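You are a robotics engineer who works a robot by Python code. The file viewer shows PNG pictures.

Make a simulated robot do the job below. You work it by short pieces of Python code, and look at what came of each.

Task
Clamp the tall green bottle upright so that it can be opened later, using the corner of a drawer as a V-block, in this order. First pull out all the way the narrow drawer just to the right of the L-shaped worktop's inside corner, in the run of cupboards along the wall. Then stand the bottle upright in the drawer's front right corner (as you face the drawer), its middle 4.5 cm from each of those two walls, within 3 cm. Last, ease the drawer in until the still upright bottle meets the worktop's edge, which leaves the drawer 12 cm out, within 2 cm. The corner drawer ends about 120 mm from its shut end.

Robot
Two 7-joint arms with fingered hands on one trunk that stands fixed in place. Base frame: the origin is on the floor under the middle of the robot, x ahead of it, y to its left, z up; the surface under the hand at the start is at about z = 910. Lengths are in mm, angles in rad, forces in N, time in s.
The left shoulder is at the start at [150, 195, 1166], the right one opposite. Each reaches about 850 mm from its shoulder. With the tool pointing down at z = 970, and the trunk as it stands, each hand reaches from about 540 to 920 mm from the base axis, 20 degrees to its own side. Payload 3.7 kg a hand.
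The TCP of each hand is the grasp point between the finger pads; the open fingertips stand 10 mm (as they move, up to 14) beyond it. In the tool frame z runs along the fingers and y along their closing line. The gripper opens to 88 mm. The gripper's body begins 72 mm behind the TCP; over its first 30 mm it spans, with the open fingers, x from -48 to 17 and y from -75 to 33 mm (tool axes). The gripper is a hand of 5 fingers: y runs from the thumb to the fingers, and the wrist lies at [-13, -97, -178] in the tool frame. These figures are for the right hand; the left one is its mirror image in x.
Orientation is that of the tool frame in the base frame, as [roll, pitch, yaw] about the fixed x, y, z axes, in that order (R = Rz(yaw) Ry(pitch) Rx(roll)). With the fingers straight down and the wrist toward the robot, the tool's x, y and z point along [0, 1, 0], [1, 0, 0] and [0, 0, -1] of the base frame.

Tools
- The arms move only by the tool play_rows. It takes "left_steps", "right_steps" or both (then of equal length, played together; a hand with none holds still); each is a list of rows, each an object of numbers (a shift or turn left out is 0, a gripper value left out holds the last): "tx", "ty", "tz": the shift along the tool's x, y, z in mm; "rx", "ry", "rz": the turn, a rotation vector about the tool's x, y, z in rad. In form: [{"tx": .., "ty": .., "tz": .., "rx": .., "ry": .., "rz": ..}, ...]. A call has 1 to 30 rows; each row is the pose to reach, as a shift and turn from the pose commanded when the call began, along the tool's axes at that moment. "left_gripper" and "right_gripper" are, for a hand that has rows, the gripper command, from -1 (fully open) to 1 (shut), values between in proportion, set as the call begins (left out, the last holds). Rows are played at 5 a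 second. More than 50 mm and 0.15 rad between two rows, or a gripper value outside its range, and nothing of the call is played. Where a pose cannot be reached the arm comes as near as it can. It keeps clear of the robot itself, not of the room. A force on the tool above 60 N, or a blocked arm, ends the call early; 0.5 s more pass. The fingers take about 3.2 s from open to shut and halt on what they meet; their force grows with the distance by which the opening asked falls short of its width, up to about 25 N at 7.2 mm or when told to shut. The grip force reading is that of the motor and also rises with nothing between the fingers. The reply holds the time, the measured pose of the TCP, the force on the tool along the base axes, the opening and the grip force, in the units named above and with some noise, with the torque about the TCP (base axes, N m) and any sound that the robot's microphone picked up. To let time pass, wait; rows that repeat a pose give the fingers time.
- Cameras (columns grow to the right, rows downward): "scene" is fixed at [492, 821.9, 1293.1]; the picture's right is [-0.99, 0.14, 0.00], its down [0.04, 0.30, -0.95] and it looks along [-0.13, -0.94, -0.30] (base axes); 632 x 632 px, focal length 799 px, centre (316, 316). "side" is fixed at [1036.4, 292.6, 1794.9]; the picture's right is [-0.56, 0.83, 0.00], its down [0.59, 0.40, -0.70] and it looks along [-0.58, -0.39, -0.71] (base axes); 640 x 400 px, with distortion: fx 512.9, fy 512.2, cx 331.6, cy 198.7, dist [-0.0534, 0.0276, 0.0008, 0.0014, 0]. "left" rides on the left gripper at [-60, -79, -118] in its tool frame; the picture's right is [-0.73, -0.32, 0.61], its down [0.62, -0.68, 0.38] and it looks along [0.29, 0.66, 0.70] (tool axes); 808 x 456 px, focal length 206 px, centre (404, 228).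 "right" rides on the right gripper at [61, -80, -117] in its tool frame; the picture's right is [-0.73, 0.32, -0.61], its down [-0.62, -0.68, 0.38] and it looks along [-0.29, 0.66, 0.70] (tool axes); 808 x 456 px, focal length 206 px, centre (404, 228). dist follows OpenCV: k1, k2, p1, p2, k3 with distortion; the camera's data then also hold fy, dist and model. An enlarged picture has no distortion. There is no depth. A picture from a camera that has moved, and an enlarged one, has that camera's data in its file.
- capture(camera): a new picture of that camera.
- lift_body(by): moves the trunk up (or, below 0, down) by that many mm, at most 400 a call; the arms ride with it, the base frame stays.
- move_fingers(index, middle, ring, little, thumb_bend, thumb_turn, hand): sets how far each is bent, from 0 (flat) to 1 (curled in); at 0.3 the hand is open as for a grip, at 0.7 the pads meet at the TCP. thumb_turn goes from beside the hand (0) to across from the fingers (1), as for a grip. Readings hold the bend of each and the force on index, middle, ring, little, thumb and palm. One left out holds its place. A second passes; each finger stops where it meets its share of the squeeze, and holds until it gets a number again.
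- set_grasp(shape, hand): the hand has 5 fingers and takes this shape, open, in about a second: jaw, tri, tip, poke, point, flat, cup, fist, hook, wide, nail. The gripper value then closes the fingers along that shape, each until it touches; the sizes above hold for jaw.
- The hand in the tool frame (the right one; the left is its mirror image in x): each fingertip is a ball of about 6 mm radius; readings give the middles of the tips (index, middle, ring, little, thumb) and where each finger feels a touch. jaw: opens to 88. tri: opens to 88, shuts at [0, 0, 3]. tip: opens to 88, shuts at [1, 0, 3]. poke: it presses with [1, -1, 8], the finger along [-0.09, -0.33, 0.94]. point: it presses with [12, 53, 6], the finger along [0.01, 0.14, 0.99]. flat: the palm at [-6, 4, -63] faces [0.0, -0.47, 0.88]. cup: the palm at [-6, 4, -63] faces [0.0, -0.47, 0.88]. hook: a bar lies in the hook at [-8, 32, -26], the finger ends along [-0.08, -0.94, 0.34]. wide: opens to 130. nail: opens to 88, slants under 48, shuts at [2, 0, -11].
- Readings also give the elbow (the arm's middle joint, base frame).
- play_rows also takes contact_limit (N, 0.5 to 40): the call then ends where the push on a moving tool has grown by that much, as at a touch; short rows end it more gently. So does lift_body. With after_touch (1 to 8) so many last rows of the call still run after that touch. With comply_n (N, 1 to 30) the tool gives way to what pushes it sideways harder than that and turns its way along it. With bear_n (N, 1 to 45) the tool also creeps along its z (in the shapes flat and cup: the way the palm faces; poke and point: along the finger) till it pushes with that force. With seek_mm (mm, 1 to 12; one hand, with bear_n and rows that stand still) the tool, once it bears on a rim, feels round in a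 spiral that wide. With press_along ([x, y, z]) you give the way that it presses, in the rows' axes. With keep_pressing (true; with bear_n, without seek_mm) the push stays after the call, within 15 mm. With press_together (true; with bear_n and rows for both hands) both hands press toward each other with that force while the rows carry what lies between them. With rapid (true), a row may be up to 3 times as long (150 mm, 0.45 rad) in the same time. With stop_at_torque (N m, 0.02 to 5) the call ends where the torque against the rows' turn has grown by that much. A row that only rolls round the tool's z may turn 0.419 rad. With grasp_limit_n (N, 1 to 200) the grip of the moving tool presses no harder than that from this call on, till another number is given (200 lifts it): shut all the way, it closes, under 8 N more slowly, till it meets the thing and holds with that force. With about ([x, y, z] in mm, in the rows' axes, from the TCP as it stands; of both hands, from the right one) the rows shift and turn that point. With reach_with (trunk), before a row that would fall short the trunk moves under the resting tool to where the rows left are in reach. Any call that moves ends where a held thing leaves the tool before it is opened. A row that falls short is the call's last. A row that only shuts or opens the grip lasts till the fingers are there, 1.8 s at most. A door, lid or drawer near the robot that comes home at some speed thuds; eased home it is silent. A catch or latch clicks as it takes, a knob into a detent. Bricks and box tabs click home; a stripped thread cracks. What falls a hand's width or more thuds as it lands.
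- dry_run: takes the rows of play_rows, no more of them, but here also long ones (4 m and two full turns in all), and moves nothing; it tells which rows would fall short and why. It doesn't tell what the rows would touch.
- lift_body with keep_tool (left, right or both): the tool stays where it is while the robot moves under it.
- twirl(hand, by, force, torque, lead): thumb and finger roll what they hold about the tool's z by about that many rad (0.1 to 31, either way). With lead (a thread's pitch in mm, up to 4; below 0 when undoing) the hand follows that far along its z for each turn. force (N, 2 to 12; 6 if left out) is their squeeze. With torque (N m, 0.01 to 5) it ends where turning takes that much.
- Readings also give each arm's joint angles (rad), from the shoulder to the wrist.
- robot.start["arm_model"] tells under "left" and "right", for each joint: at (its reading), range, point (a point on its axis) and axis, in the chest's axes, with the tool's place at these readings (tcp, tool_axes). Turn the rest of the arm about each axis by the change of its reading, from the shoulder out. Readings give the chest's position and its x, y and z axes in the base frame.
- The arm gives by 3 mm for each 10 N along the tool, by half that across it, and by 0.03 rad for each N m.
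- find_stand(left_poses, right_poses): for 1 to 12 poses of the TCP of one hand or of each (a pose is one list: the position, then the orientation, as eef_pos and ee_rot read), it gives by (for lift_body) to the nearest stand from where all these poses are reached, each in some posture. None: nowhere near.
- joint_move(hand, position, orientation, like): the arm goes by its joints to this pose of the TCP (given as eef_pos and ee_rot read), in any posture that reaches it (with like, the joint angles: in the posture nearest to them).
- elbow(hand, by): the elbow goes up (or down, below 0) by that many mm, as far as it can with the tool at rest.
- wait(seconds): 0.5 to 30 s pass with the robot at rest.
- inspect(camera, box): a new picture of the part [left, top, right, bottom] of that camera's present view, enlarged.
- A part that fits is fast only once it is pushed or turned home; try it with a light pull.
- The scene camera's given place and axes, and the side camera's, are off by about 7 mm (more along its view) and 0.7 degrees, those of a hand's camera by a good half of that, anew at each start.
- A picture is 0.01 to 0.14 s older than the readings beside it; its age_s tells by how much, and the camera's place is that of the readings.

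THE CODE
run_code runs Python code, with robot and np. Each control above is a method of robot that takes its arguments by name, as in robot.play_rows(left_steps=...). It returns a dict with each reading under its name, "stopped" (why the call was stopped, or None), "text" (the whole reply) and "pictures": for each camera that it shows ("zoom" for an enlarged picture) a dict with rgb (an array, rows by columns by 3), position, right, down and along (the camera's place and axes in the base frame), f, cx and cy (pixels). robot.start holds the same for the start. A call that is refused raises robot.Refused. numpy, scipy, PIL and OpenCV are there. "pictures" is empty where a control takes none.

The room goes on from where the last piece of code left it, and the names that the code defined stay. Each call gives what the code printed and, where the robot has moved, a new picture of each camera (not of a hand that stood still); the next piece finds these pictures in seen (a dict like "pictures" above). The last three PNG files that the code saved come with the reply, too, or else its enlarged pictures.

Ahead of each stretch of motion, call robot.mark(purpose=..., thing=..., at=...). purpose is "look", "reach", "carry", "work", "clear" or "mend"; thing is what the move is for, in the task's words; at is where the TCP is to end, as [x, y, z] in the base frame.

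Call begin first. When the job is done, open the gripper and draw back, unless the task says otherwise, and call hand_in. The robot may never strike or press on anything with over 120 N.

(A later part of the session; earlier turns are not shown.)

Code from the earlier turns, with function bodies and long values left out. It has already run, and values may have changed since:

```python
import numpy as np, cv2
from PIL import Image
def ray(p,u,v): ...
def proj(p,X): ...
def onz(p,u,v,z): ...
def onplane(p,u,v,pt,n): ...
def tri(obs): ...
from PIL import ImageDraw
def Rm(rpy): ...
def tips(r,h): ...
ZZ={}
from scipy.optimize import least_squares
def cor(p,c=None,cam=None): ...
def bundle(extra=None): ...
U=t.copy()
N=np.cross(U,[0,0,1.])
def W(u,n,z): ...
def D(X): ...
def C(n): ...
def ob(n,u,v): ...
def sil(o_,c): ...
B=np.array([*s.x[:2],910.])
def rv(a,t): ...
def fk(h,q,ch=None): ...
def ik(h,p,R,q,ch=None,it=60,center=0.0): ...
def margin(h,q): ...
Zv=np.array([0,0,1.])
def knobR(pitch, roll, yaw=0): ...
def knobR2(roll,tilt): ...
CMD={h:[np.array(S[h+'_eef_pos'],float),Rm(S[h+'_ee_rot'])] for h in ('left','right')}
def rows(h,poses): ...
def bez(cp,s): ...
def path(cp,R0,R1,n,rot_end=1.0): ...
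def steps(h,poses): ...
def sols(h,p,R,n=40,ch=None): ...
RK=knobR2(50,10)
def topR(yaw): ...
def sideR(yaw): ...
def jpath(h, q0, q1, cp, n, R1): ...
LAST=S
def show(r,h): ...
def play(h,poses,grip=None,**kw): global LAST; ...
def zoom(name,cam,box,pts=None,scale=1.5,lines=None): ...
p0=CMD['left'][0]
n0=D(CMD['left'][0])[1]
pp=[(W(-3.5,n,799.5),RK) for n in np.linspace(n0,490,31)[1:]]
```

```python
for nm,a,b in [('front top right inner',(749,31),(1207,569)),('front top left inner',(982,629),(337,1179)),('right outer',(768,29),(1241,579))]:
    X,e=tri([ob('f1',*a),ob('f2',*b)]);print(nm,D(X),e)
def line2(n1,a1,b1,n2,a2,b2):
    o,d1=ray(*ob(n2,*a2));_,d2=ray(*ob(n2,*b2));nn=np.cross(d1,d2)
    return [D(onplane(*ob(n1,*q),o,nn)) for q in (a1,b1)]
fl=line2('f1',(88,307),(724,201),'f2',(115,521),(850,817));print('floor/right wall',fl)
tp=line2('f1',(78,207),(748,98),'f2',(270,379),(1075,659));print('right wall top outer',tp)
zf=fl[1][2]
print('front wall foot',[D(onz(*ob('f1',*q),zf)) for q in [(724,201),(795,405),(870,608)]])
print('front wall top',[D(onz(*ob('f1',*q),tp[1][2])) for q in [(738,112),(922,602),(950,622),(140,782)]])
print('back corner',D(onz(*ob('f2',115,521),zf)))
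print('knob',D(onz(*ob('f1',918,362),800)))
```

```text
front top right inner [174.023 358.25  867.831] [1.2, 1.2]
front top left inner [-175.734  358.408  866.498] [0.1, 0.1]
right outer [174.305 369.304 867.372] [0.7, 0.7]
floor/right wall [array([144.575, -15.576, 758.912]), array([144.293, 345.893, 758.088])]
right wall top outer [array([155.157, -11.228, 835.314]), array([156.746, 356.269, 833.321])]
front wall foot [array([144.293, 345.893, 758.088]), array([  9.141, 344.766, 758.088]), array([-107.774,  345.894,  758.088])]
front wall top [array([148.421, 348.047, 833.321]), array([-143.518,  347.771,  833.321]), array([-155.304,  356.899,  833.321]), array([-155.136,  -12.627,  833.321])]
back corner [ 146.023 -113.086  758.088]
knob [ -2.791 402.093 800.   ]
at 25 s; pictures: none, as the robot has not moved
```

```python
def neckR(yaw,pit): return sideR(yaw)@rv(np.array([0,1.,0]),-np.radians(pit))
print(neckR(0,90),topR(0))
PK=np.r_[B[:2],1177.];PL=W(100.5,302,758+1177-914)
print(PL)
for pit in (30,45,60):
  for lab,p,yaws in (('pick',PK,(0,20,40,60,80)),('place',PL,(100,120,140,160,180)),('above',PL+Zv*140,(120,140,160))):
    for yaw in yaws:
        best=None
        for q0 in ([1.6,1.1,-1.0,1.9,-1.5,1.3,-2.5],[1.6,1.1,-1.0,1.9,-1.5,1.3,2.5],[1.6,.8,-1.3,1.9,-.5,1.,-2.9],[1.6,1.1,-1.0,1.9,1.5,-1.3,.5]):
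            q,e=ik('right',p,neckR(yaw,pit),q0,it=70,center=0.15)
            if e<2e-3: best=q;break
        if best is None: print(pit,lab,yaw,'none');continue
        ps=fk('right',best)[2];print(pit,lab,yaw,best.round(2),'m',margin('right',best).min().round(2),'elbow',ps[3].round(),'wrist',ps[5].round())
```

```text
[[ 1.  0.  0.]
 [ 0. -1.  0.]
 [ 0.  0. -1.]] [[ 0.  1.  0.]
 [ 1.  0.  0.]
 [ 0.  0. -1.]]
[ 378.613    9.087 1021.   ]
30 pick 0 [ 1.76  1.47 -1.06  2.41 -2.5   1.77 -0.52] m 0.1 elbow [ 210. -524. 1172.] wrist [ 402. -297. 1255.]
30 pick 20 [ 1.47  1.75 -0.83  2.38 -2.34  1.17 -0.71] m 0.13 elbow [ 126. -526. 1201.] wrist [ 379. -357. 1255.]
30 pick 40 [ 1.48  1.88 -0.92  2.24 -2.    0.66 -1.16] m 0.27 elbow [  87. -519. 1216.] wrist [ 378. -422. 1255.]
30 pick 60 [ 1.56  1.84 -1.02  2.02 -1.21  0.57 -2.1 ] m 0.49 elbow [  97. -523. 1203.] wrist [ 399. -484. 1255.]
30 pick 80 [ 1.76  1.69 -1.17  1.76 -0.77  0.88 -2.7 ] m 0.3 elbow [ 140. -529. 1180.] wrist [ 440. -535. 1255.]
30 place 100 none
30 place 120 none
30 place 140 [ 1.01  0.85 -0.81  2.37 -1.38  0.94 -2.5 ] m 0.14 elbow [ 314. -430.  994.] wrist [ 439. -168. 1099.]
30 place 160 [ 0.97  0.55 -0.65  2.15 -1.23  1.4  -2.72] m 0.28 elbow [ 341. -353.  943.] wrist [ 496. -137. 1099.]
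30 place 180 [ 1.08  0.39 -0.73  1.95 -1.1   1.66 -2.89] m 0.11 elbow [ 378. -303.  947.] wrist [ 539.  -88. 1099.]
30 above 120 none
30 above 140 [ 1.41  0.79 -0.7   2.36 -1.18  1.03 -2.17] m 0.15 elbow [ 379. -417. 1066.] wrist [ 439. -168. 1239.]
30 above 160 [ 1.33  0.51 -0.61  2.15 -1.03  1.38 -2.42] m 0.36 elbow [ 414. -342. 1024.] wrist [ 496. -137. 1239.]
45 pick 0 [ 2.12  1.39 -1.33  2.28 -2.27  1.9  -0.69] m 0.11 elbow [ 237. -517. 1192.] wrist [ 428. -297. 1294.]
45 pick 20 [ 1.61  1.57 -0.8   2.28 -2.15  1.51 -1.02] m 0.23 elbow [ 179. -527. 1180.] wrist [ 403. -349. 1294.]
45 pick 40 [ 1.47  1.74 -0.74  2.18 -1.87  1.06 -1.4 ] m 0.33 elbow [ 128. -526. 1202.] wrist [ 397. -406. 1294.]
45 pick 60 [ 1.48  1.75 -0.79  2.01 -1.44  0.88 -2.  ] m 0.5 elbow [ 124. -526. 1202.] wrist [ 412. -462. 1294.]
45 pick 80 [ 1.58  1.64 -0.87  1.79 -1.07  1.03 -2.56] m 0.44 elbow [ 156. -528. 1185.] wrist [ 444. -509. 1294.]
45 place 100 none
45 place 120 none
45 place 140 [ 1.36  0.91 -1.08  2.45 -1.55  0.89 -2.36] m 0.06 elbow [ 349. -442. 1061.] wrist [ 419. -152. 1138.]
45 place 160 [ 1.17  0.66 -0.81  2.25 -1.33  1.3  -2.72] m 0.26 elbow [ 368. -380.  994.] wrist [ 472. -128. 1138.]
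45 place 180 [ 1.17  0.45 -0.78  2.07 -1.21  1.6  -2.95] m 0.05 elbow [ 393. -320.  974.] wrist [ 513.  -88. 1138.]
45 above 120 none
45 above 140 [ 1.64  0.79 -0.82  2.38 -1.26  1.11 -2.14] m 0.13 elbow [ 397. -416. 1119.] wrist [ 419. -152. 1278.]
45 above 160 [ 1.51  0.56 -0.69  2.19 -1.1   1.39 -2.46] m 0.32 elbow [ 428. -355. 1073.] wrist [ 472. -128. 1278.]
60 pick 0 [ 2.39  1.28 -1.58  2.12 -2.07  2.   -0.82] m 0.01 elbow [ 260. -506. 1223.] wrist [ 463. -297. 1325.]
60 pick 20 [ 2.05  1.41 -1.17  2.16 -2.06  1.78 -1.19] m 0.22 elbow [ 227. -519. 1189.] wrist [ 436. -337. 1325.]
60 pick 40 [ 1.75  1.52 -0.86  2.11 -1.9   1.5  -1.57] m 0.4 elbow [ 192. -526. 1179.] wrist [ 424. -384. 1325.]
60 pick 60 [ 1.63  1.58 -0.77  1.99 -1.64  1.28 -2.  ] m 0.52 elbow [ 172. -528. 1182.] wrist [ 429. -432. 1325.]
60 pick 80 [ 1.62  1.55 -0.78  1.82 -1.36  1.25 -2.48] m 0.52 elbow [ 183. -527. 1179.] wrist [ 450. -475. 1325.]
60 place 100 none
60 place 120 none
60 place 140 none
60 place 160 [ 1.44  0.74 -1.05  2.36 -1.45  1.17 -2.68] m 0.15 elbow [ 391. -401. 1060.] wrist [ 439. -116. 1169.]
60 place 180 [ 1.3   0.53 -0.87  2.2  -1.32  1.5  -2.99] m 0.01 elbow [ 406. -342. 1010.] wrist [ 478.  -88. 1169.]
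60 above 120 none
60 above 140 [ 1.87  0.76 -0.94  2.4  -1.33  1.2  -2.11] m 0.11 elbow [ 409. -406. 1173.] wrist [ 393. -129. 1309.]
60 above 160 [ 1.7   0.6  -0.8   2.25 -1.18  1.38 -2.49] m 0.27 elbow [ 435. -364. 1125.] wrist [ 439. -116. 1309.]
at 25 s; pictures: none, as the robot has not moved
```

```python
# neck axis from both fixed cameras
ed=[('f3',409,400),('f3',574,400),('f3',416,615),('f3',589,615),('z2',246,92),('z2',283,85),('z2',256,132),('z2',295,124)]
s=least_squares(lambda x:[abs(sil(ob(*e),x[:2])[0])-x[2] for e in ed],[563,-391,14]);print(s.x,s.fun)
BN=s.x[:2].copy()
RP=neckR(75,45);RQ=neckR(150,45)
hP=np.r_[RP[:2,2]/np.linalg.norm(RP[:2,2]),0]
PK=np.r_[BN,1178.]-0.5*hP
preP=PK-RP[:,2]*50
ppR=path([CMD['right'][0],[545,-420,1300],PK-RP[:,2]*105,preP],CMD['right'][1],RP,14)
hand=np.array([[7,36,3],[-7,36,3],[0,-36,3],[0,-40,-20],[7,48,-15],[-7,48,-15],[-21,-5,-25],[-21,18,-22],[-33,-5,-32],[-35,12,-28],[-40,20,-60],[-40,0,-80],[-40,-30,-105],[-6,4,-63],[0,-25,-55]],float)
def clr(p,R,c,top):
    X=p+hand@R.T;dr=np.maximum(np.linalg.norm(X[:,:2]-c,axis=1)-17,0);dz=np.maximum(X[:,2]-top,0);d=np.hypot(dr,dz)-7;return d.min().round(1),d.argmin()
for p,R in ppR+[(PK-RP[:,2]*25,RP),(PK,RP)]: print(p.round(),clr(p,R,BN,1229))
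print(steps('right',ppR))
PL=W(100.5,302,758+264)
car=path([PK+Zv*25,PK+Zv*45+N*40,W(90,288,1260),W(92,292,1170),W(93,294,1050)],RP,RQ,10,0.85)
for p,R in car: print(D(p).round(),p.round())
print(robot.dry_run(right_steps=rows('right',ppR+[(PK,RP),(PK+Zv*25,RP)]+car+[(PL,RQ),(PL-RQ[:,2]*90,RQ),(np.array([440,-220,1200.]),neckR(115,45))]))['text'])
```

```text
[ 562.22  -392.514   14.091] [-0.467 -0.122  0.674  0.328 -0.752 -0.626  0.547  0.419]
[ 527. -334. 1267.] (np.float64(42.6), np.int64(1))
[ 528. -339. 1269.] (np.float64(40.2), np.int64(1))
[ 530. -348. 1272.] (np.float64(37.4), np.int64(1))
[ 532. -361. 1275.] (np.float64(36.3), np.int64(1))
[ 535. -376. 1277.] (np.float64(37.6), np.int64(1))
[ 537. -393. 1278.] (np.float64(37.6), np.int64(1))
[ 540. -410. 1275.] (np.float64(36.5), np.int64(1))
[ 543. -426. 1267.] (np.float64(37.3), np.int64(0))
[ 545. -438. 1255.] (np.float64(34.9), np.int64(0))
[ 548. -440. 1240.] (np.float64(31.5), np.int64(0))
[ 550. -437. 1228.] (np.float64(28.0), np.int64(0))
[ 551. -432. 1219.] (np.float64(25.1), np.int64(0))
[ 553. -429. 1215.] (np.float64(22.9), np.int64(0))
[ 553. -427. 1213.] (np.float64(22.1), np.int64(0))
[ 558. -410. 1196.] (np.float64(13.7), np.int64(0))
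[ 562. -393. 1178.] (np.float64(9.4), np.int64(6))
(np.float64(18.08617192755156), 0.09185568541661812)
[ 254.  -99. 1207.] [ 555. -383. 1207.]
[ 242.  -63. 1214.] [ 538. -349. 1214.]
[ 220.   -8. 1220.] [ 514. -294. 1220.]
[ 191.   62. 1223.] [ 485. -224. 1223.]
[ 158.  139. 1218.] [ 454. -146. 1218.]
[ 125.  214. 1199.] [ 423.  -71. 1199.]
[ 101.  271. 1157.] [ 400.  -13. 1157.]
[  93.  291. 1102.] [ 391.    6. 1102.]
[  93.  294. 1063.] [ 390.    9. 1063.]
[  93.  294. 1050.] [ 390.    9. 1050.]
every row is in reach
right fingertips at the last pose, as now bent (base frame): [[482.0, -194.0, 1202.0], [487.0, -202.0, 1191.0], [492.0, -213.0, 1183.0], [499.0, -232.0, 1185.0], [394.0, -240.0, 1199.0]]
at 25 s; pictures: scene, side
```

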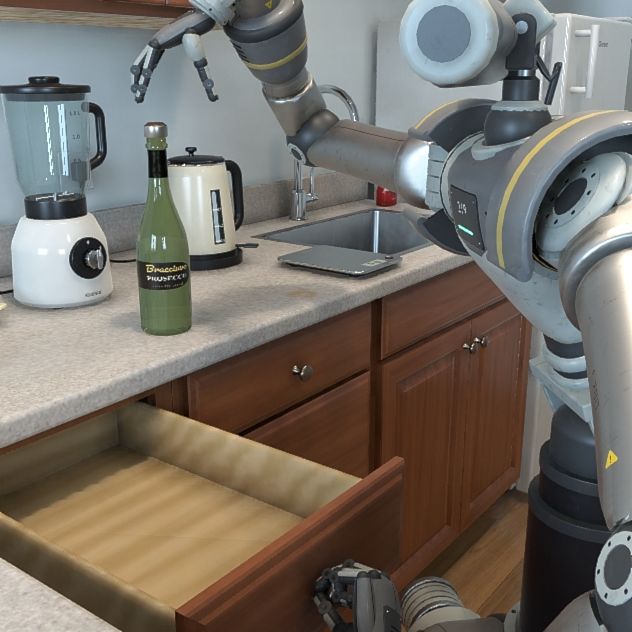

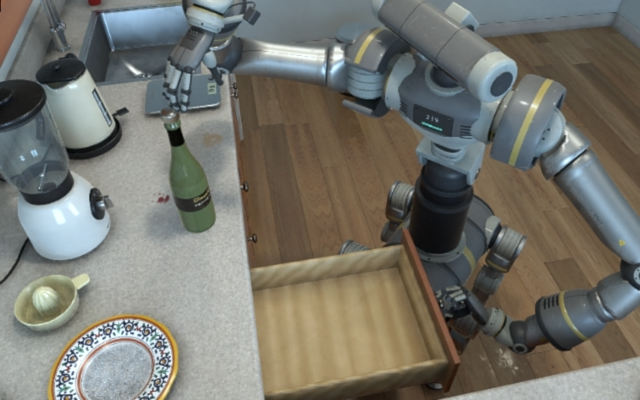

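```python
robot.mark(purpose='reach',thing='tall green bottle',at=[float(x) for x in PK])
r=robot.set_grasp(shape='tri',hand='right')
r=play('right',ppR,grip=-0.4)
pts=np.vstack([tips(LAST,'right')]+[np.r_[BN,z] for z in (1149,1178,1190,1229)])
zoom('g1','right',[250,170,530,328],pts)
zoom('g2','side',[110,60,238,140],pts)
zoom('g3','scene',[100,70,230,200],pts);
```

```text
t 28.6 stopped None
right tcp [ 552.6 -426.  1211.8] D [ 286.4 -128.1 1211.8] F(u,n,z) [ 0.9 -0.1 -0.3] T [0.03, -0.01, 0.02] open 61.5 grip 0.0 [0.0, 0.1, 0.0, 0.1, 0.0, 0.0]
  tips [[6.3, 36.2, 3.1], [-7.0, 37.0, 2.2], [-20.4, -6.4, -47.3], [-30.8, -7.1, -51.8], [0.7, -38.1, 3.9]] 
  q [1.616, 1.653, -0.792, 1.719, -1.117, 1.136, -2.494] elbow [ 640.   84. 1187.] chest [131.3, -0.2, 1171.8]
   left_touch : [[-6.8, 6.7, 2.1], [4.5, -0.6, 4.6], None, None, [-0.7, -10.8, -7.8]]
   right joints allow a turn about the tool's z of : [1.222, -0.349]
at 29 s; pictures: scene, right, side, g1.png, g2.png, g3.png
```

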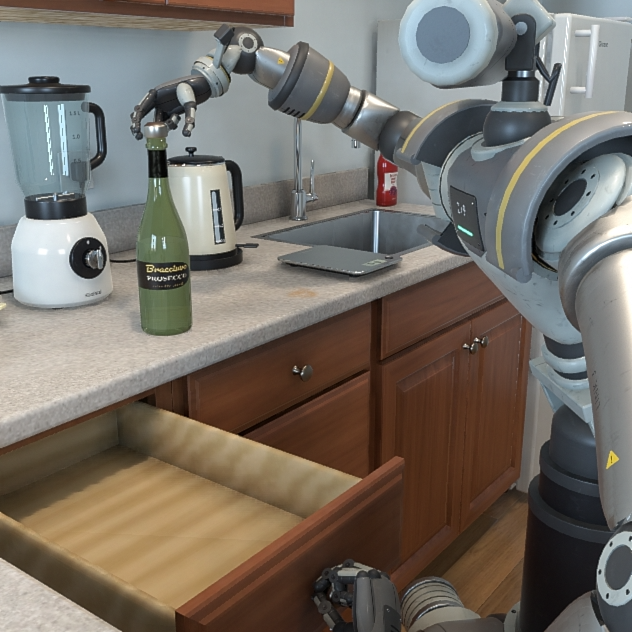

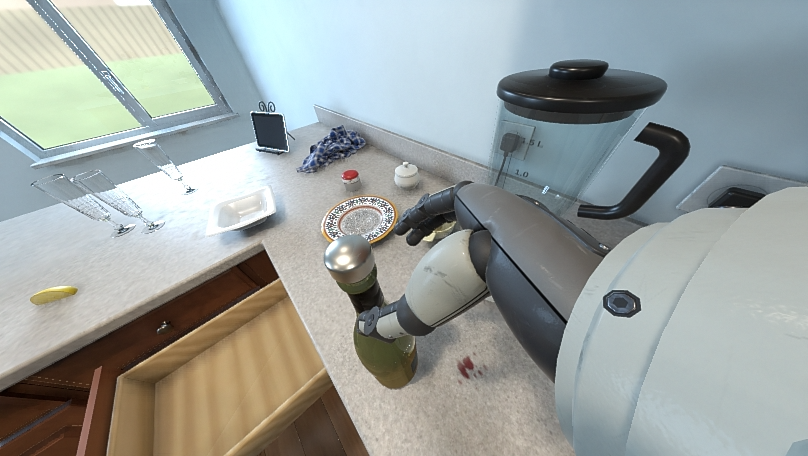

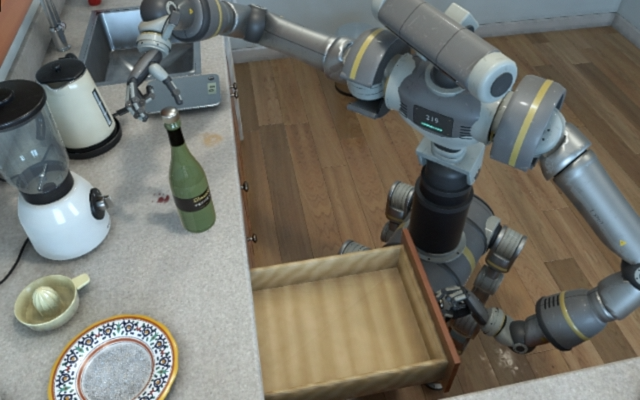

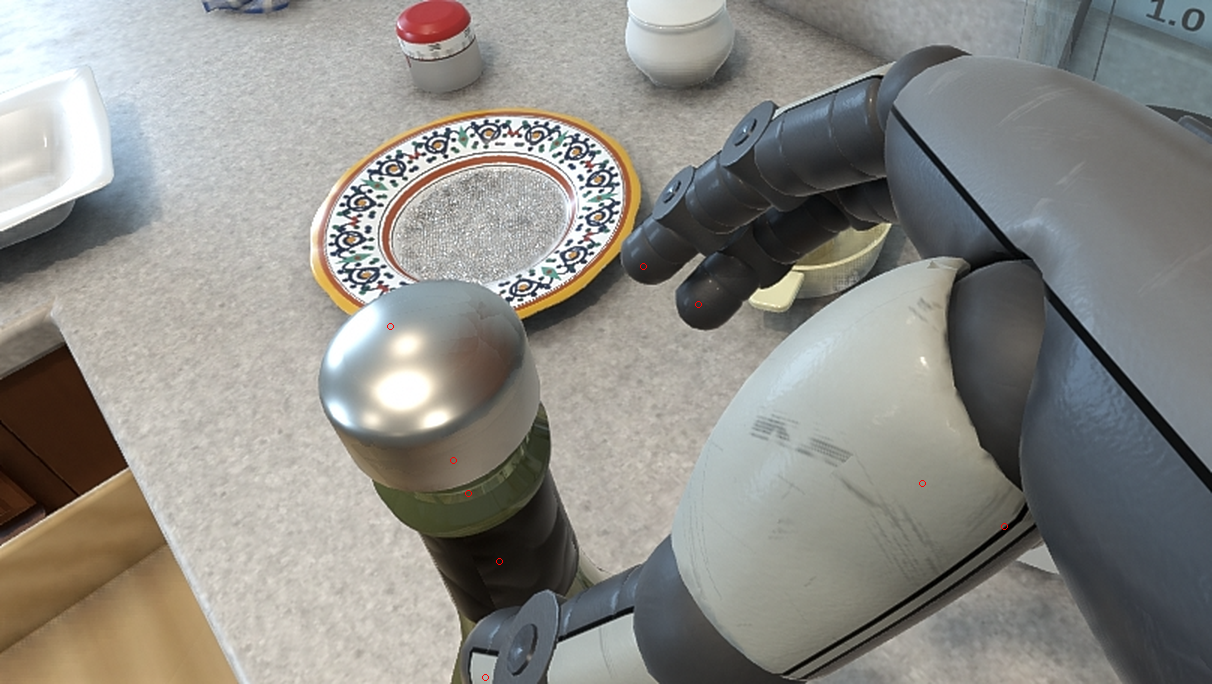

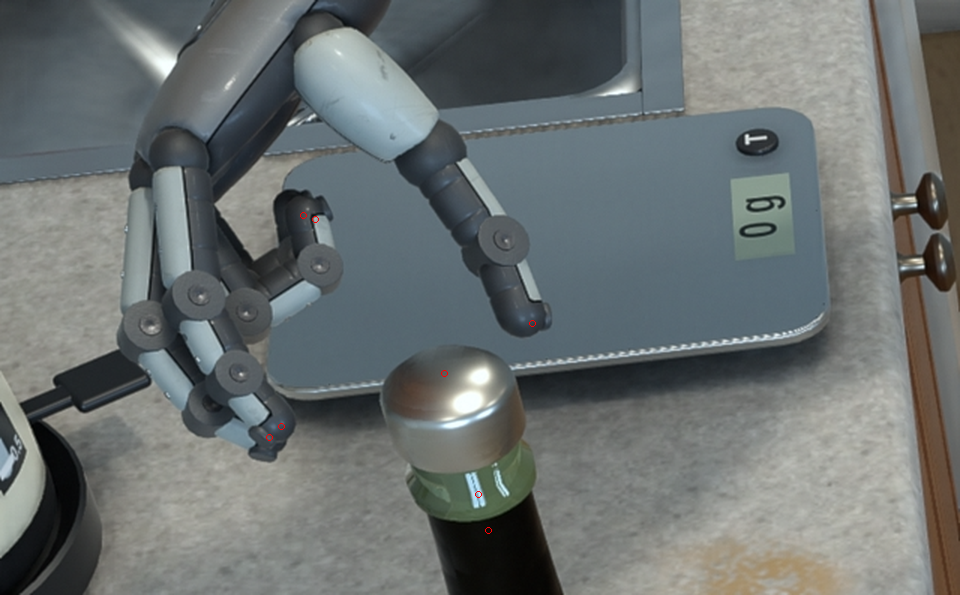

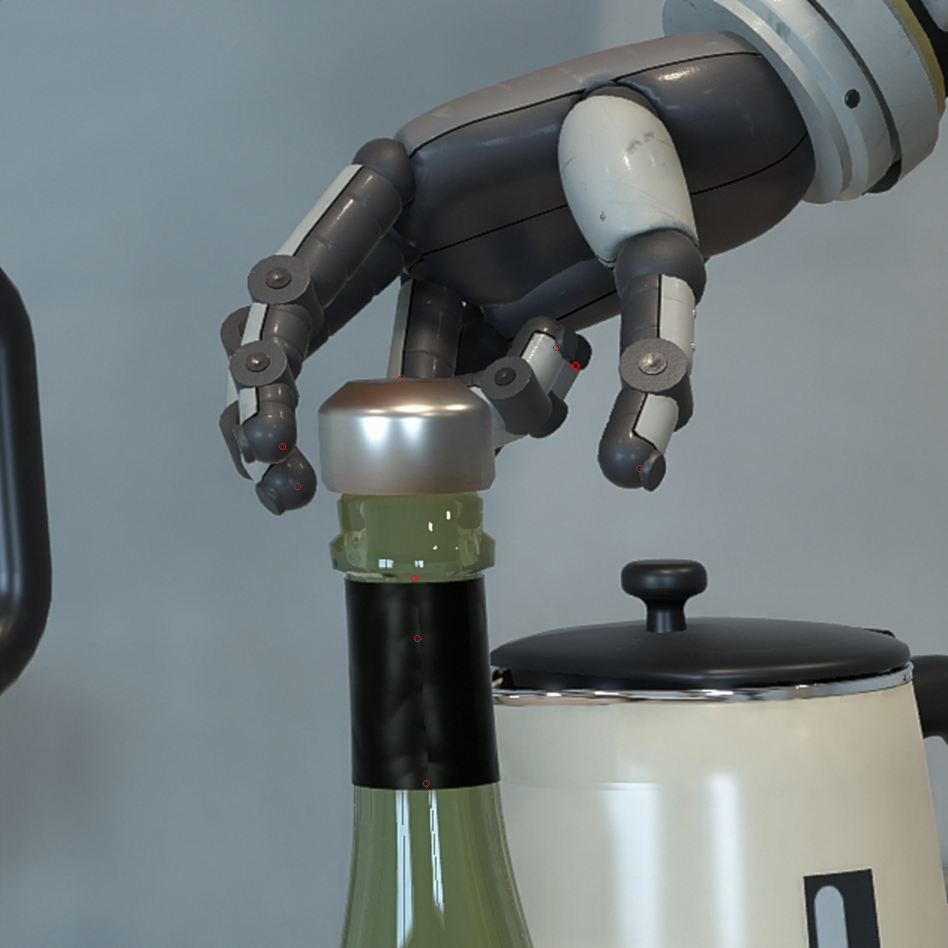

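```python
Tt=tips(LAST,'right')
for i,o_ in [(0,[('g1',648,257),('g2',271,422),('g3',269,438)]),(4,[('g2',522,313),('g3',626,461)]),(1,[('g1',704,301),('g3',290,482)])]:
    X,e=tri([ob(*a) for a in o_]);print(i,X-Tt[i],e)
print(tri([ob('g1',423,357),ob('g2',449,381),ob('g3',404,382)]))
print(tri([ob('g2',449,381),ob('g3',404,382)]))
ed=[('g3',345,590),('g3',485,590),('g3',352,775),('g3',498,775),('g2',431,525),('g2',535,505),('g2',446,590),('g2',560,585),('g1',428,548),('g1',556,485),('g1',455,605),('g1',574,535)]
for E in (ed,ed[:8],ed[:4]+ed[8:]):
    s=least_squares(lambda x:[abs(sil(ob(*e),x[:2])[0])-x[2] for e in E],[563,-391,14]);print(s.x,s.fun)
print(CMD['right'][0],LAST['right_eef_pos'],LAST['left_ft_force'],D(LAST['left_eef_pos']))
```

```text
0 [ 1.943 -1.057  1.601] [0.7, 0.5, 0.7]
4 [ 1.86  -1.782  2.344] [1.3, 1.3]
1 [ 1.277 -1.051  0.456] [0.5, 0.5]
(array([ 560.646, -395.79 , 1225.757]), [2.1, 1.9, 2.9])
(array([ 562.224, -390.789, 1228.085]), [0.6, 0.6])
[ 562.033 -394.866   14.185] [-0.043 -0.61   0.927 -0.134 -1.499  0.381 -0.424  1.246 -1.076  0.489 -0.099  0.842]
[ 562.327 -392.89    14.139] [-0.426 -0.18   0.542  0.295 -0.594 -0.49   0.479  0.373]
[ 562.465 -395.343   14.232] [-0.49  -0.248  0.481  0.228 -0.48  -0.171  0.497  0.182]
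[ 552.94  -427.148 1213.355] [552.6, -426.0, 1211.8] [3.4, -0.5, -1.1] [ -4.472 386.492 799.4  ]
at 29 s; pictures: none, as the robot has not moved
```

```python
PK=np.array([561.3,-394.0,1179.])
r=play('right',path([CMD['right'][0],PK],RP,RP,6))
if not r['stopped'] and max(r['right_finger forces'])<1:
    r=play('right',[(PK,RP)]*2,grip=1)
pts=tips(LAST,'right')
zoom('g1','right',[250,140,560,315],pts)
zoom('g2','side',[110,75,238,155],pts)
zoom('g3','scene',[50,100,290,340],pts);
```

```text
t 30.6 stopped None
right tcp [ 561.4 -393.1 1178.3] D [ 256.9 -111.2 1178.3] F(u,n,z) [-0.1 -0.4  1.1] T [-0.04, 0.01, 0.01] open 61.5 grip 0.2 [0.0, 0.0, 0.0, 0.1, 0.0, 0.0]
  tips [[6.3, 36.2, 3.1], [-7.0, 37.0, 2.2], [-20.4, -6.4, -47.3], [-30.8, -7.1, -51.8], [0.7, -38.1, 3.9]] 
  q [1.562, 1.676, -0.85, 1.848, -1.154, 0.984, -2.429] elbow [ 649.   87. 1190.] chest [131.3, -0.2, 1171.8]
   left_touch : [[-6.6, 7.0, 1.7], [5.0, -1.4, 4.7], None, None, [-0.1, -11.0, -7.6]]
   right joints allow a turn about the tool's z of : [2.269, -0.349]
t 33.3 stopped None
right tcp [ 561.5 -392.8 1178.4] D [ 256.6 -111.  1178.4] F(u,n,z) [-0.6  0.5 -0.1] T [-0.05, -0.02, -0.05] open 17.5 grip 17.6 [7.3, 9.8, 0.1, 0.1, 16.2, 0.0]
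  tips [[7.3, 12.8, 2.9], [-6.5, 15.9, 3.1], [-21.1, -5.5, -52.0], [-29.6, -6.3, -56.4], [1.0, -17.9, 2.2]] 
  q [1.562, 1.676, -0.85, 1.85, -1.157, 0.983, -2.428] elbow [ 649.   87. 1190.] chest [131.4, 0.0, 1171.8]
   left_mean force : [2.83, -0.34, 0.26]
   left_touch : [[-6.0, 8.3, 3.2], [4.9, -1.1, 5.0], None, None, [-0.1, -11.0, -7.4]]
   right_mean force : [0.34, 0.23, 0.13]
   right_touch : [[6.1, 10.6, 2.0], [-7.6, 13.0, 2.6], None, None, [0.0, -15.7, 1.6]]
   right joints allow a turn about the tool's z of : [2.269, -0.349]
at 33 s; pictures: scene, right, side, g1.png, g2.png, g3.png
```

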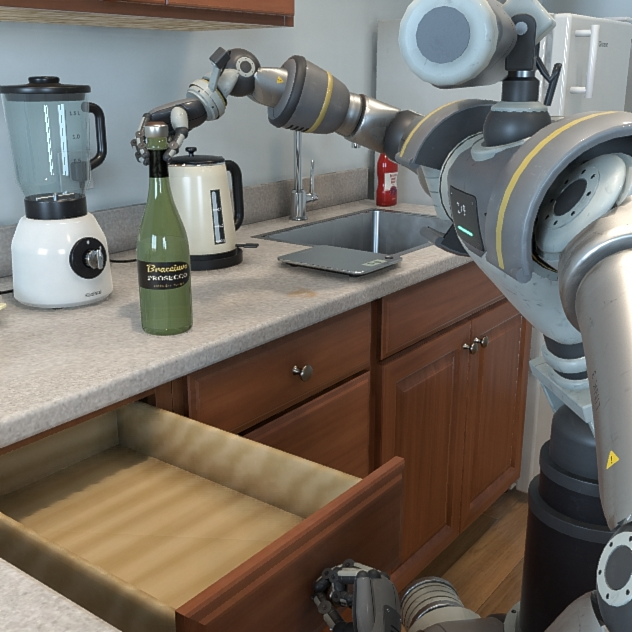

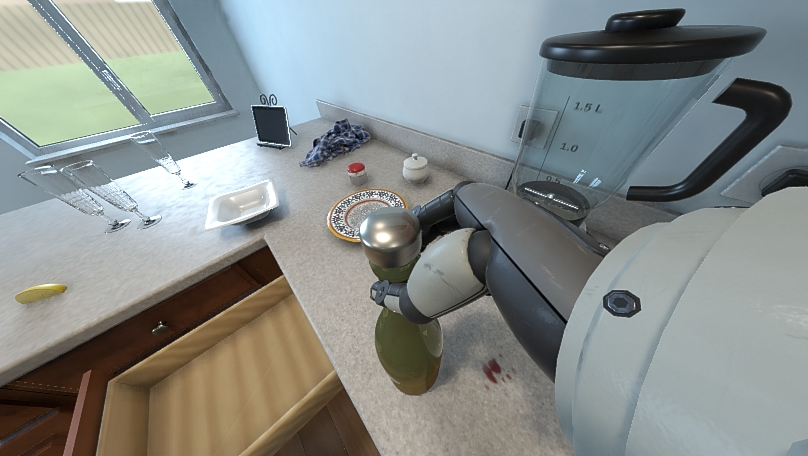

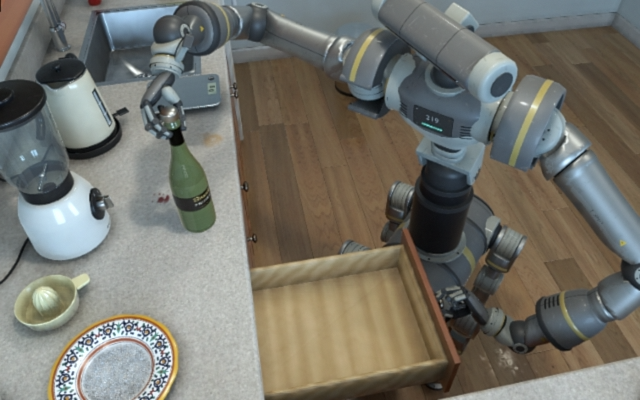

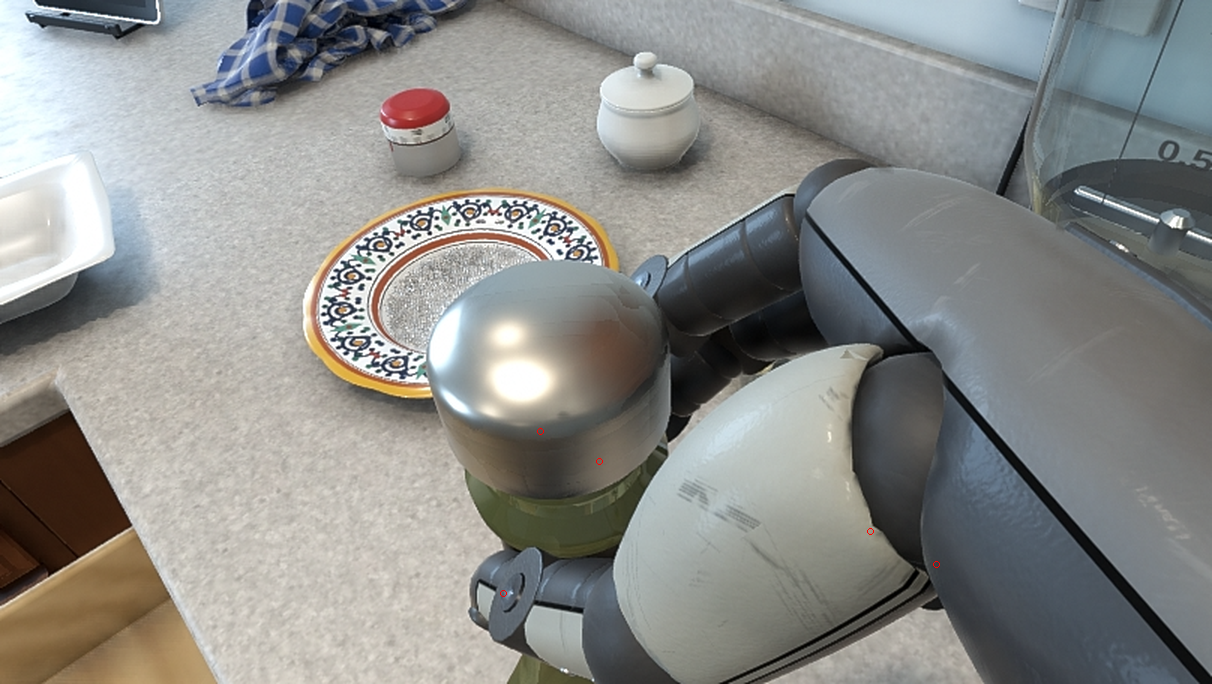

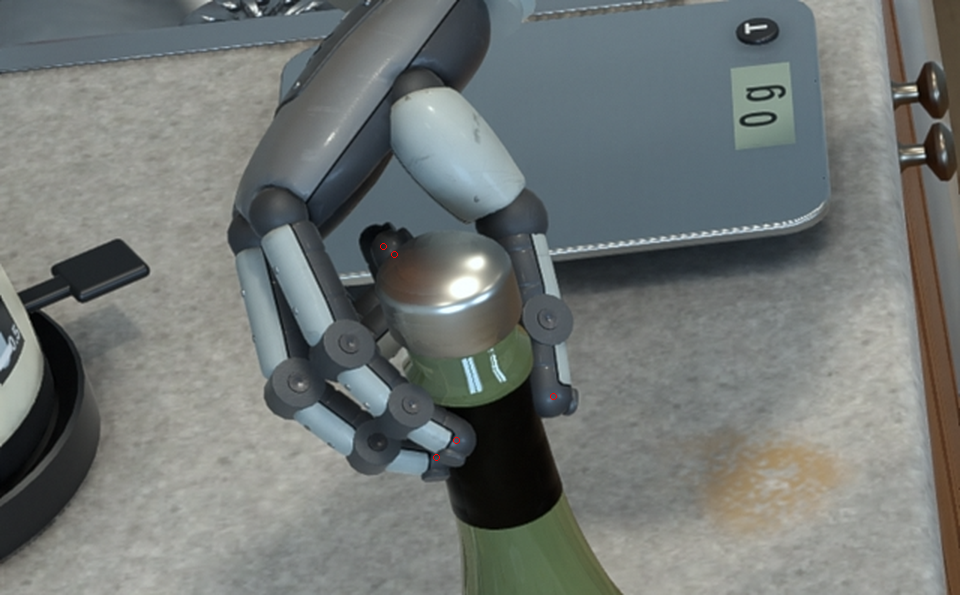

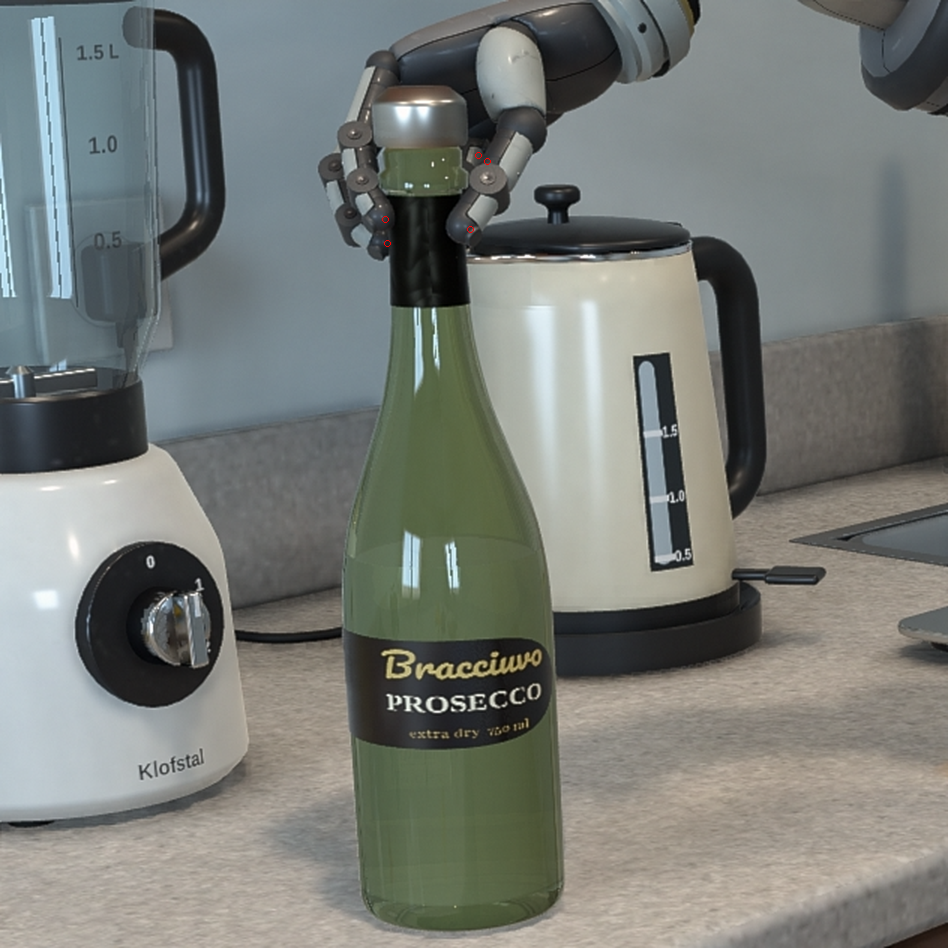

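```python
GR0=LAST
robot.mark(purpose='carry',thing='tall green bottle',at=[float(x) for x in PL])
r=play('right',path([PK,PK+Zv*22],RP,RP,7))
pts=tips(LAST,'right')
zoom('h1','right',[250,140,560,315],pts)
zoom('h2','side',[110,75,238,155],pts)
zoom('h3','scene',[50,100,290,340],pts);
```

```text
t 35.8 stopped None
right tcp [ 561.3 -393.  1201.2] D [ 256.9 -111.  1201.2] F(u,n,z) [ -0.1  -0.  -12. ] T [0.17, -0.07, 0.0] open 7.7 grip 24.9 [14.2, 5.8, 12.3, 0.0, 23.1, 0.0]
  tips [[6.2, 0.8, 0.1], [-6.4, 1.9, 1.1], [-22.3, -3.2, -56.4], [-31.2, -3.9, -58.6], [-0.2, -4.8, -0.8]] 
  q [1.587, 1.644, -0.791, 1.82, -1.168, 1.059, -2.396] elbow [ 639.   80. 1186.] chest [132.0, -0.3, 1172.0]
   left_touch : [[-6.0, 7.1, 1.9], [5.4, -1.2, 5.3], None, None, [0.5, -10.9, -7.3]]
   right_touch : [[7.9, 17.0, -36.2], [-7.3, 2.2, -2.3], [-20.0, 0.8, -33.6], None, [0.1, -14.7, -25.3]]
   right joints allow a turn about the tool's z of : [2.269, -0.349]
at 36 s; pictures: scene, right, side, h1.png, h2.png, h3.png
```

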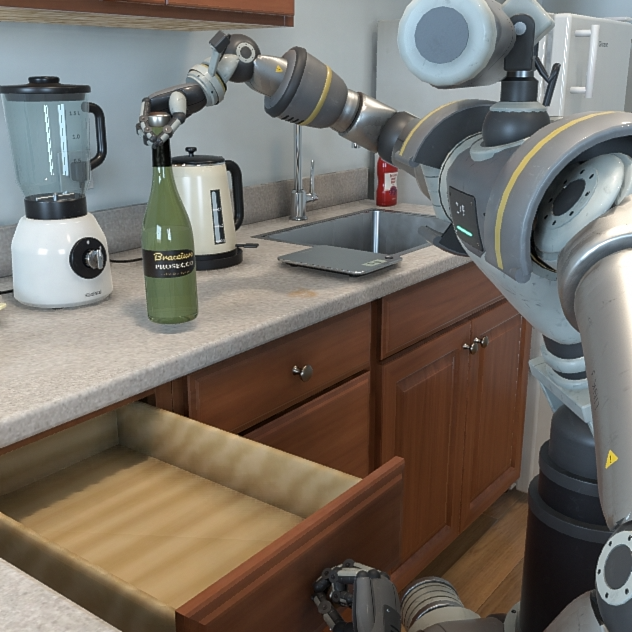

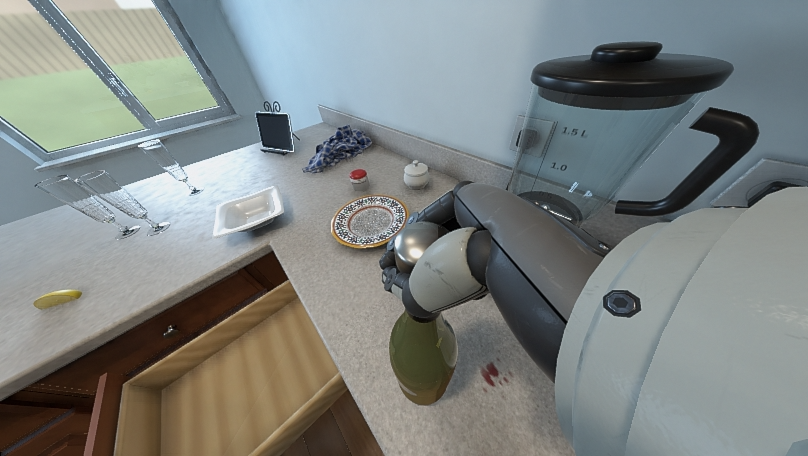

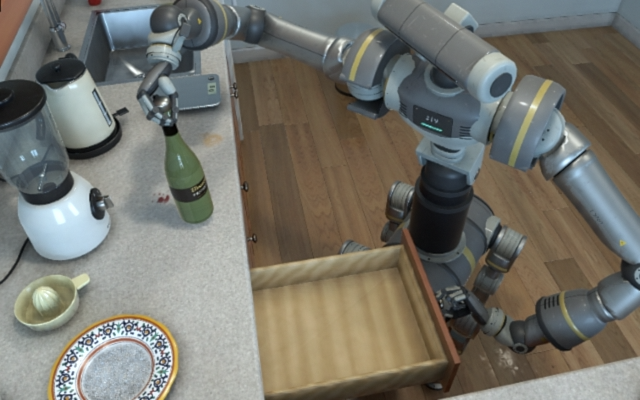

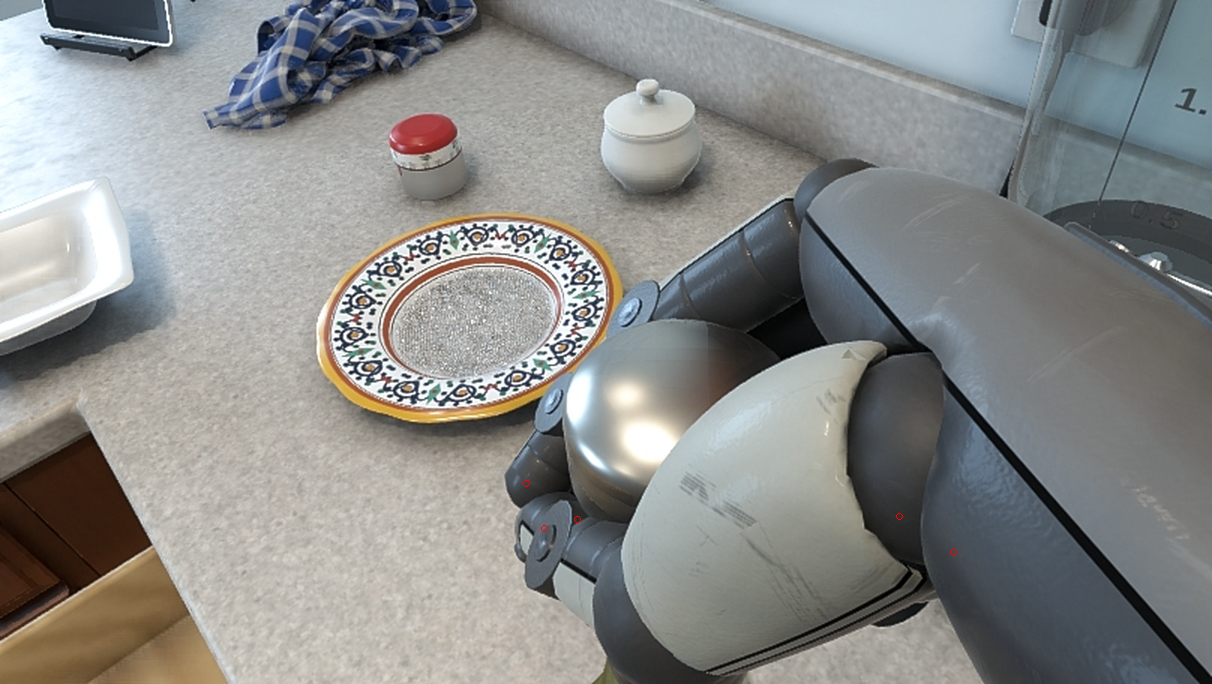

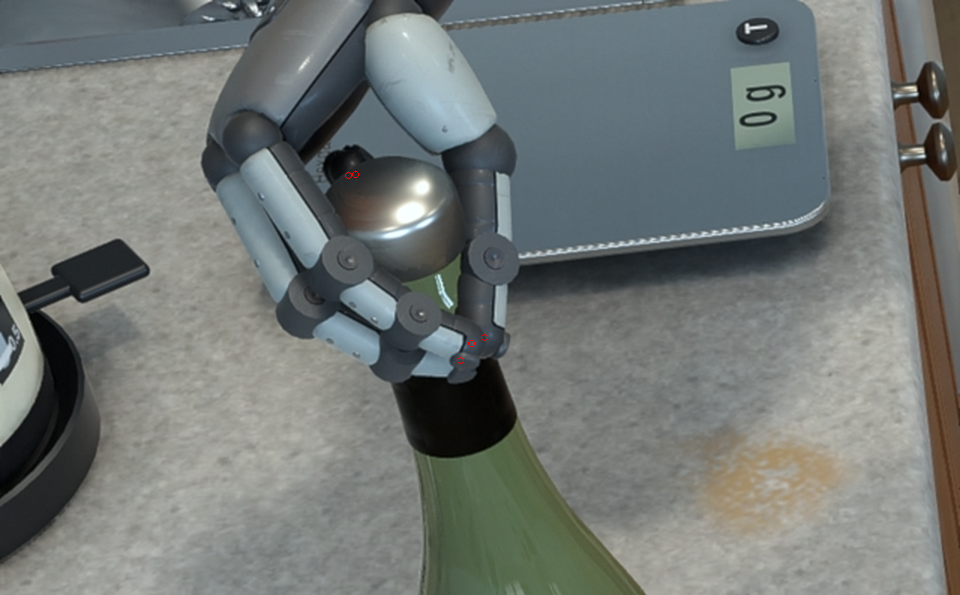

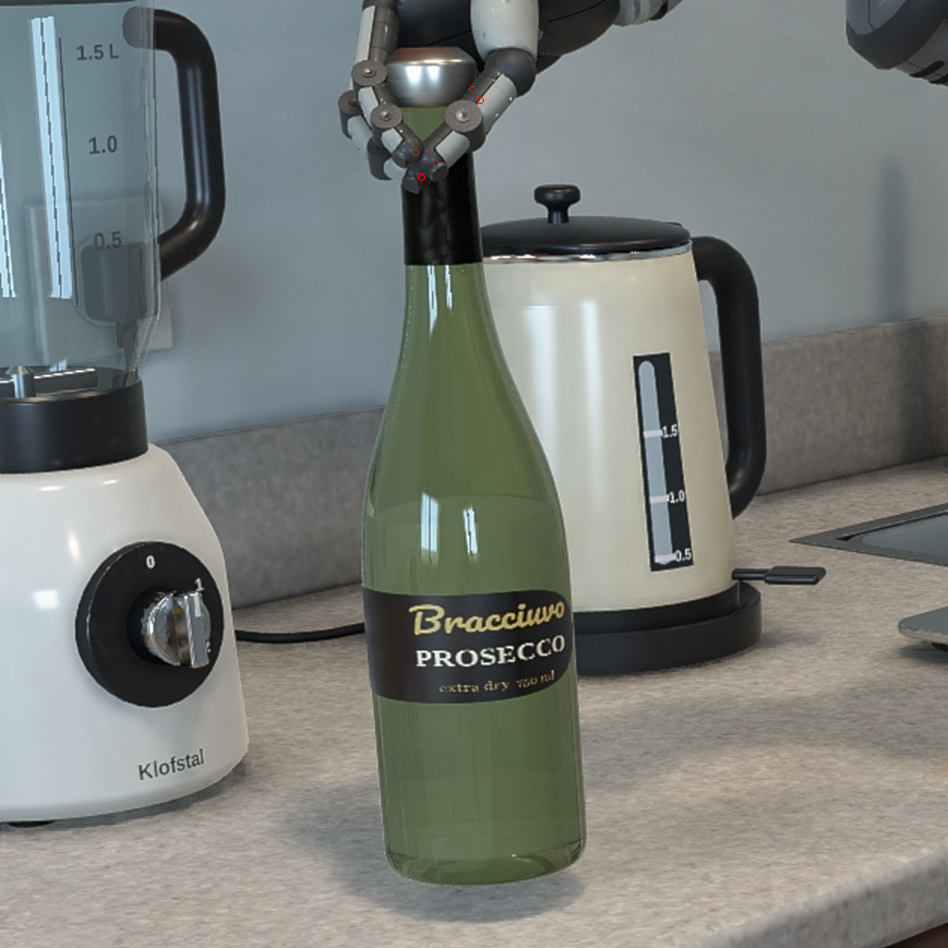

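```python
from scipy.ndimage import map_coordinates, gaussian_filter
PS=np.array([0,8,130,138,158,179,197,216,234,275]);PR=np.array([34,39.6,39.6,39,35,27.5,21,16.5,14.6,13.8])
def silpts(p,base,ax,ss):
    out=[]
    for s in ss:
        c=base+ax*s;v=c-p['position'];e=np.cross(ax,v);e/=np.linalg.norm(e);r=np.interp(s,PS,PR)
        out+=[(c+e*r,e,s),(c-e*r,-e,s)]
    return out
def green(z):
    a=gaussian_filter(z['rgb'].astype(float),(0.8,0.8,0))+5
    return np.log(a[...,1])-0.8*np.log(a[...,0])-0.2*np.log(a[...,2]),np.log(a.mean(2)+20)
def fitb(names,base,ax,ss=(15,25,35,45,55,62,118,124,130,222,228,240,248),rng_=(12,6,3),out=None):
    x=np.r_[base[:2],ax[:2]/ax[2]];z0=base[2]
    un=lambda x:(np.r_[x[:2],z0],np.r_[x[2:4],1]/np.linalg.norm(np.r_[x[2:4],1]))
    G={n:green(ZZ[n]) for n in names}
    for w in rng_:
        obs=[];b,a=un(x)
        for n in names:
            p=C(n)
            for X,e,s in silpts(p,b,a,ss[n] if isinstance(ss,dict) else ss):
                t=np.linspace(-w,w,int(w*8)+1);uv=np.array([proj(p,X+e*k) for k in t])
                H,W_=G[n][0].shape
                if uv.min()<1 or uv[:,0].max()>W_-2 or uv[:,1].max()>H-2: continue
                g=map_coordinates(G[n][0] if s<233 else -G[n][1],[uv[:,1]-.5,uv[:,0]-.5],order=1);dg=np.gradient(g);i=dg.argmin()
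                obs.append((ray(p,*uv[i]),s))
        def res(x):
            b,a=un(x);r=[]
            for (o,d),s in obs:
                m=np.cross(a,d);m/=np.linalg.norm(m);r.append(abs((o-b)@m)-np.interp(s,PS,PR))
            return r
        s_=least_squares(res,x,loss='cauchy',f_scale=1.0,x_scale=[1,1,.005,.005]);x=s_.x
    b,a=un(x);print('fit base',b,'D',D(b).round(1),'tilt u,n deg',np.degrees([a@U,a@N]).round(2),'med res',np.median(np.abs(s_.fun)).round(2),len(obs))
    if out:
        ims=[]
        for n in names:
            im=Image.fromarray(ZZ[n]['rgb']);k=900/im.height;im=im.resize((int(im.width*k),900),Image.LANCZOS);d=ImageDraw.Draw(im);p=C(n);us=[]
            for X,e,s in silpts(p,b,a,np.arange(8,276,8)):
                u,v=proj(p,X)*k;d.ellipse([u-1.5,v-1.5,u+1.5,v+1.5],fill='red');us.append(u)
            e1=np.cross(a,[1,0,0]);e1/=np.linalg.norm(e1);e2=np.cross(a,e1)
            for s,r in ((0,34),(235,14.6),(314.5,11)):
                d.line([tuple(proj(p,b+a*s+r*(np.cos(t)*e1+np.sin(t)*e2))*k) for t in np.linspace(0,6.29,40)],fill='cyan')
            c=int(np.mean(us));ims.append(np.array(im.crop((c-330,0,c+330,900))))
        Image.fromarray(np.hstack(ims)).save(out)
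    return b,a
r=robot.wait(seconds=1.0);LAST=r;show(r,'right')
zoom('i1','right',[250,140,560,315])
zoom('i2','side',[60,80,316,240])
zoom('i3','scene',[50,100,290,340])
def shift(a,b,box):
    f=lambda n:cv2.cvtColor(ZZ[n]['rgb'],cv2.COLOR_RGB2GRAY)[box[1]:box[3],box[0]:box[2]].astype(np.float32)
    M=np.eye(2,3,dtype=np.float32);cv2.findTransformECC(f(a),f(b),M,cv2.MOTION_TRANSLATION);return M[:,2]
print('label shift px (0.6 mm each)',shift('h3','i3',(262,385,372,475)))
bb,aa=fitb(['i2','i3'],np.array([555,-408,929.]),Zv,out='fit.png')
```

```text
t 36.8 stopped None
right tcp [ 561.  -393.6 1203.9] D [ 257.5 -111.3 1203.9] F(u,n,z) [-0.4 -0.4 -0.6] T [0.0, 0.0, 0.03] open 7.2 grip 24.8 [14.9, 0.0, 0.0, 0.0, 15.2, 0.0]
  tips [[7.5, 0.8, 0.4], [-7.0, 0.1, -0.7], [-21.6, -4.0, -55.1], [-31.2, -3.9, -58.6], [-0.5, -3.7, -0.8]] 
  q [1.59, 1.639, -0.784, 1.813, -1.175, 1.075, -2.393] elbow [ 641.   79. 1187.] chest [131.9, 0.1, 1172.5]
   left_mean force : [1.45, 1.12, 0.09]
   left_touch : [[-6.1, 8.3, 1.8], [5.1, 0.0, 4.6], None, None, [0.5, -11.1, -7.8]]
   right_mean force : [-0.02, -0.12, -7.61]
   right_touch : [[8.9, 16.3, -38.1], None, None, None, [1.9, -14.1, -28.4]]
   heard : pop
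label shift px (0.6 mm each) [ 8.715 -2.934]
fit base [ 542.115 -420.868  929.   ] D [ 290.1 -117.1  929. ] tilt u,n deg [-0.11  0.37] med res 1.13 52
at 37 s; pictures: scene, side, i2.png, i3.png, fit.png
```

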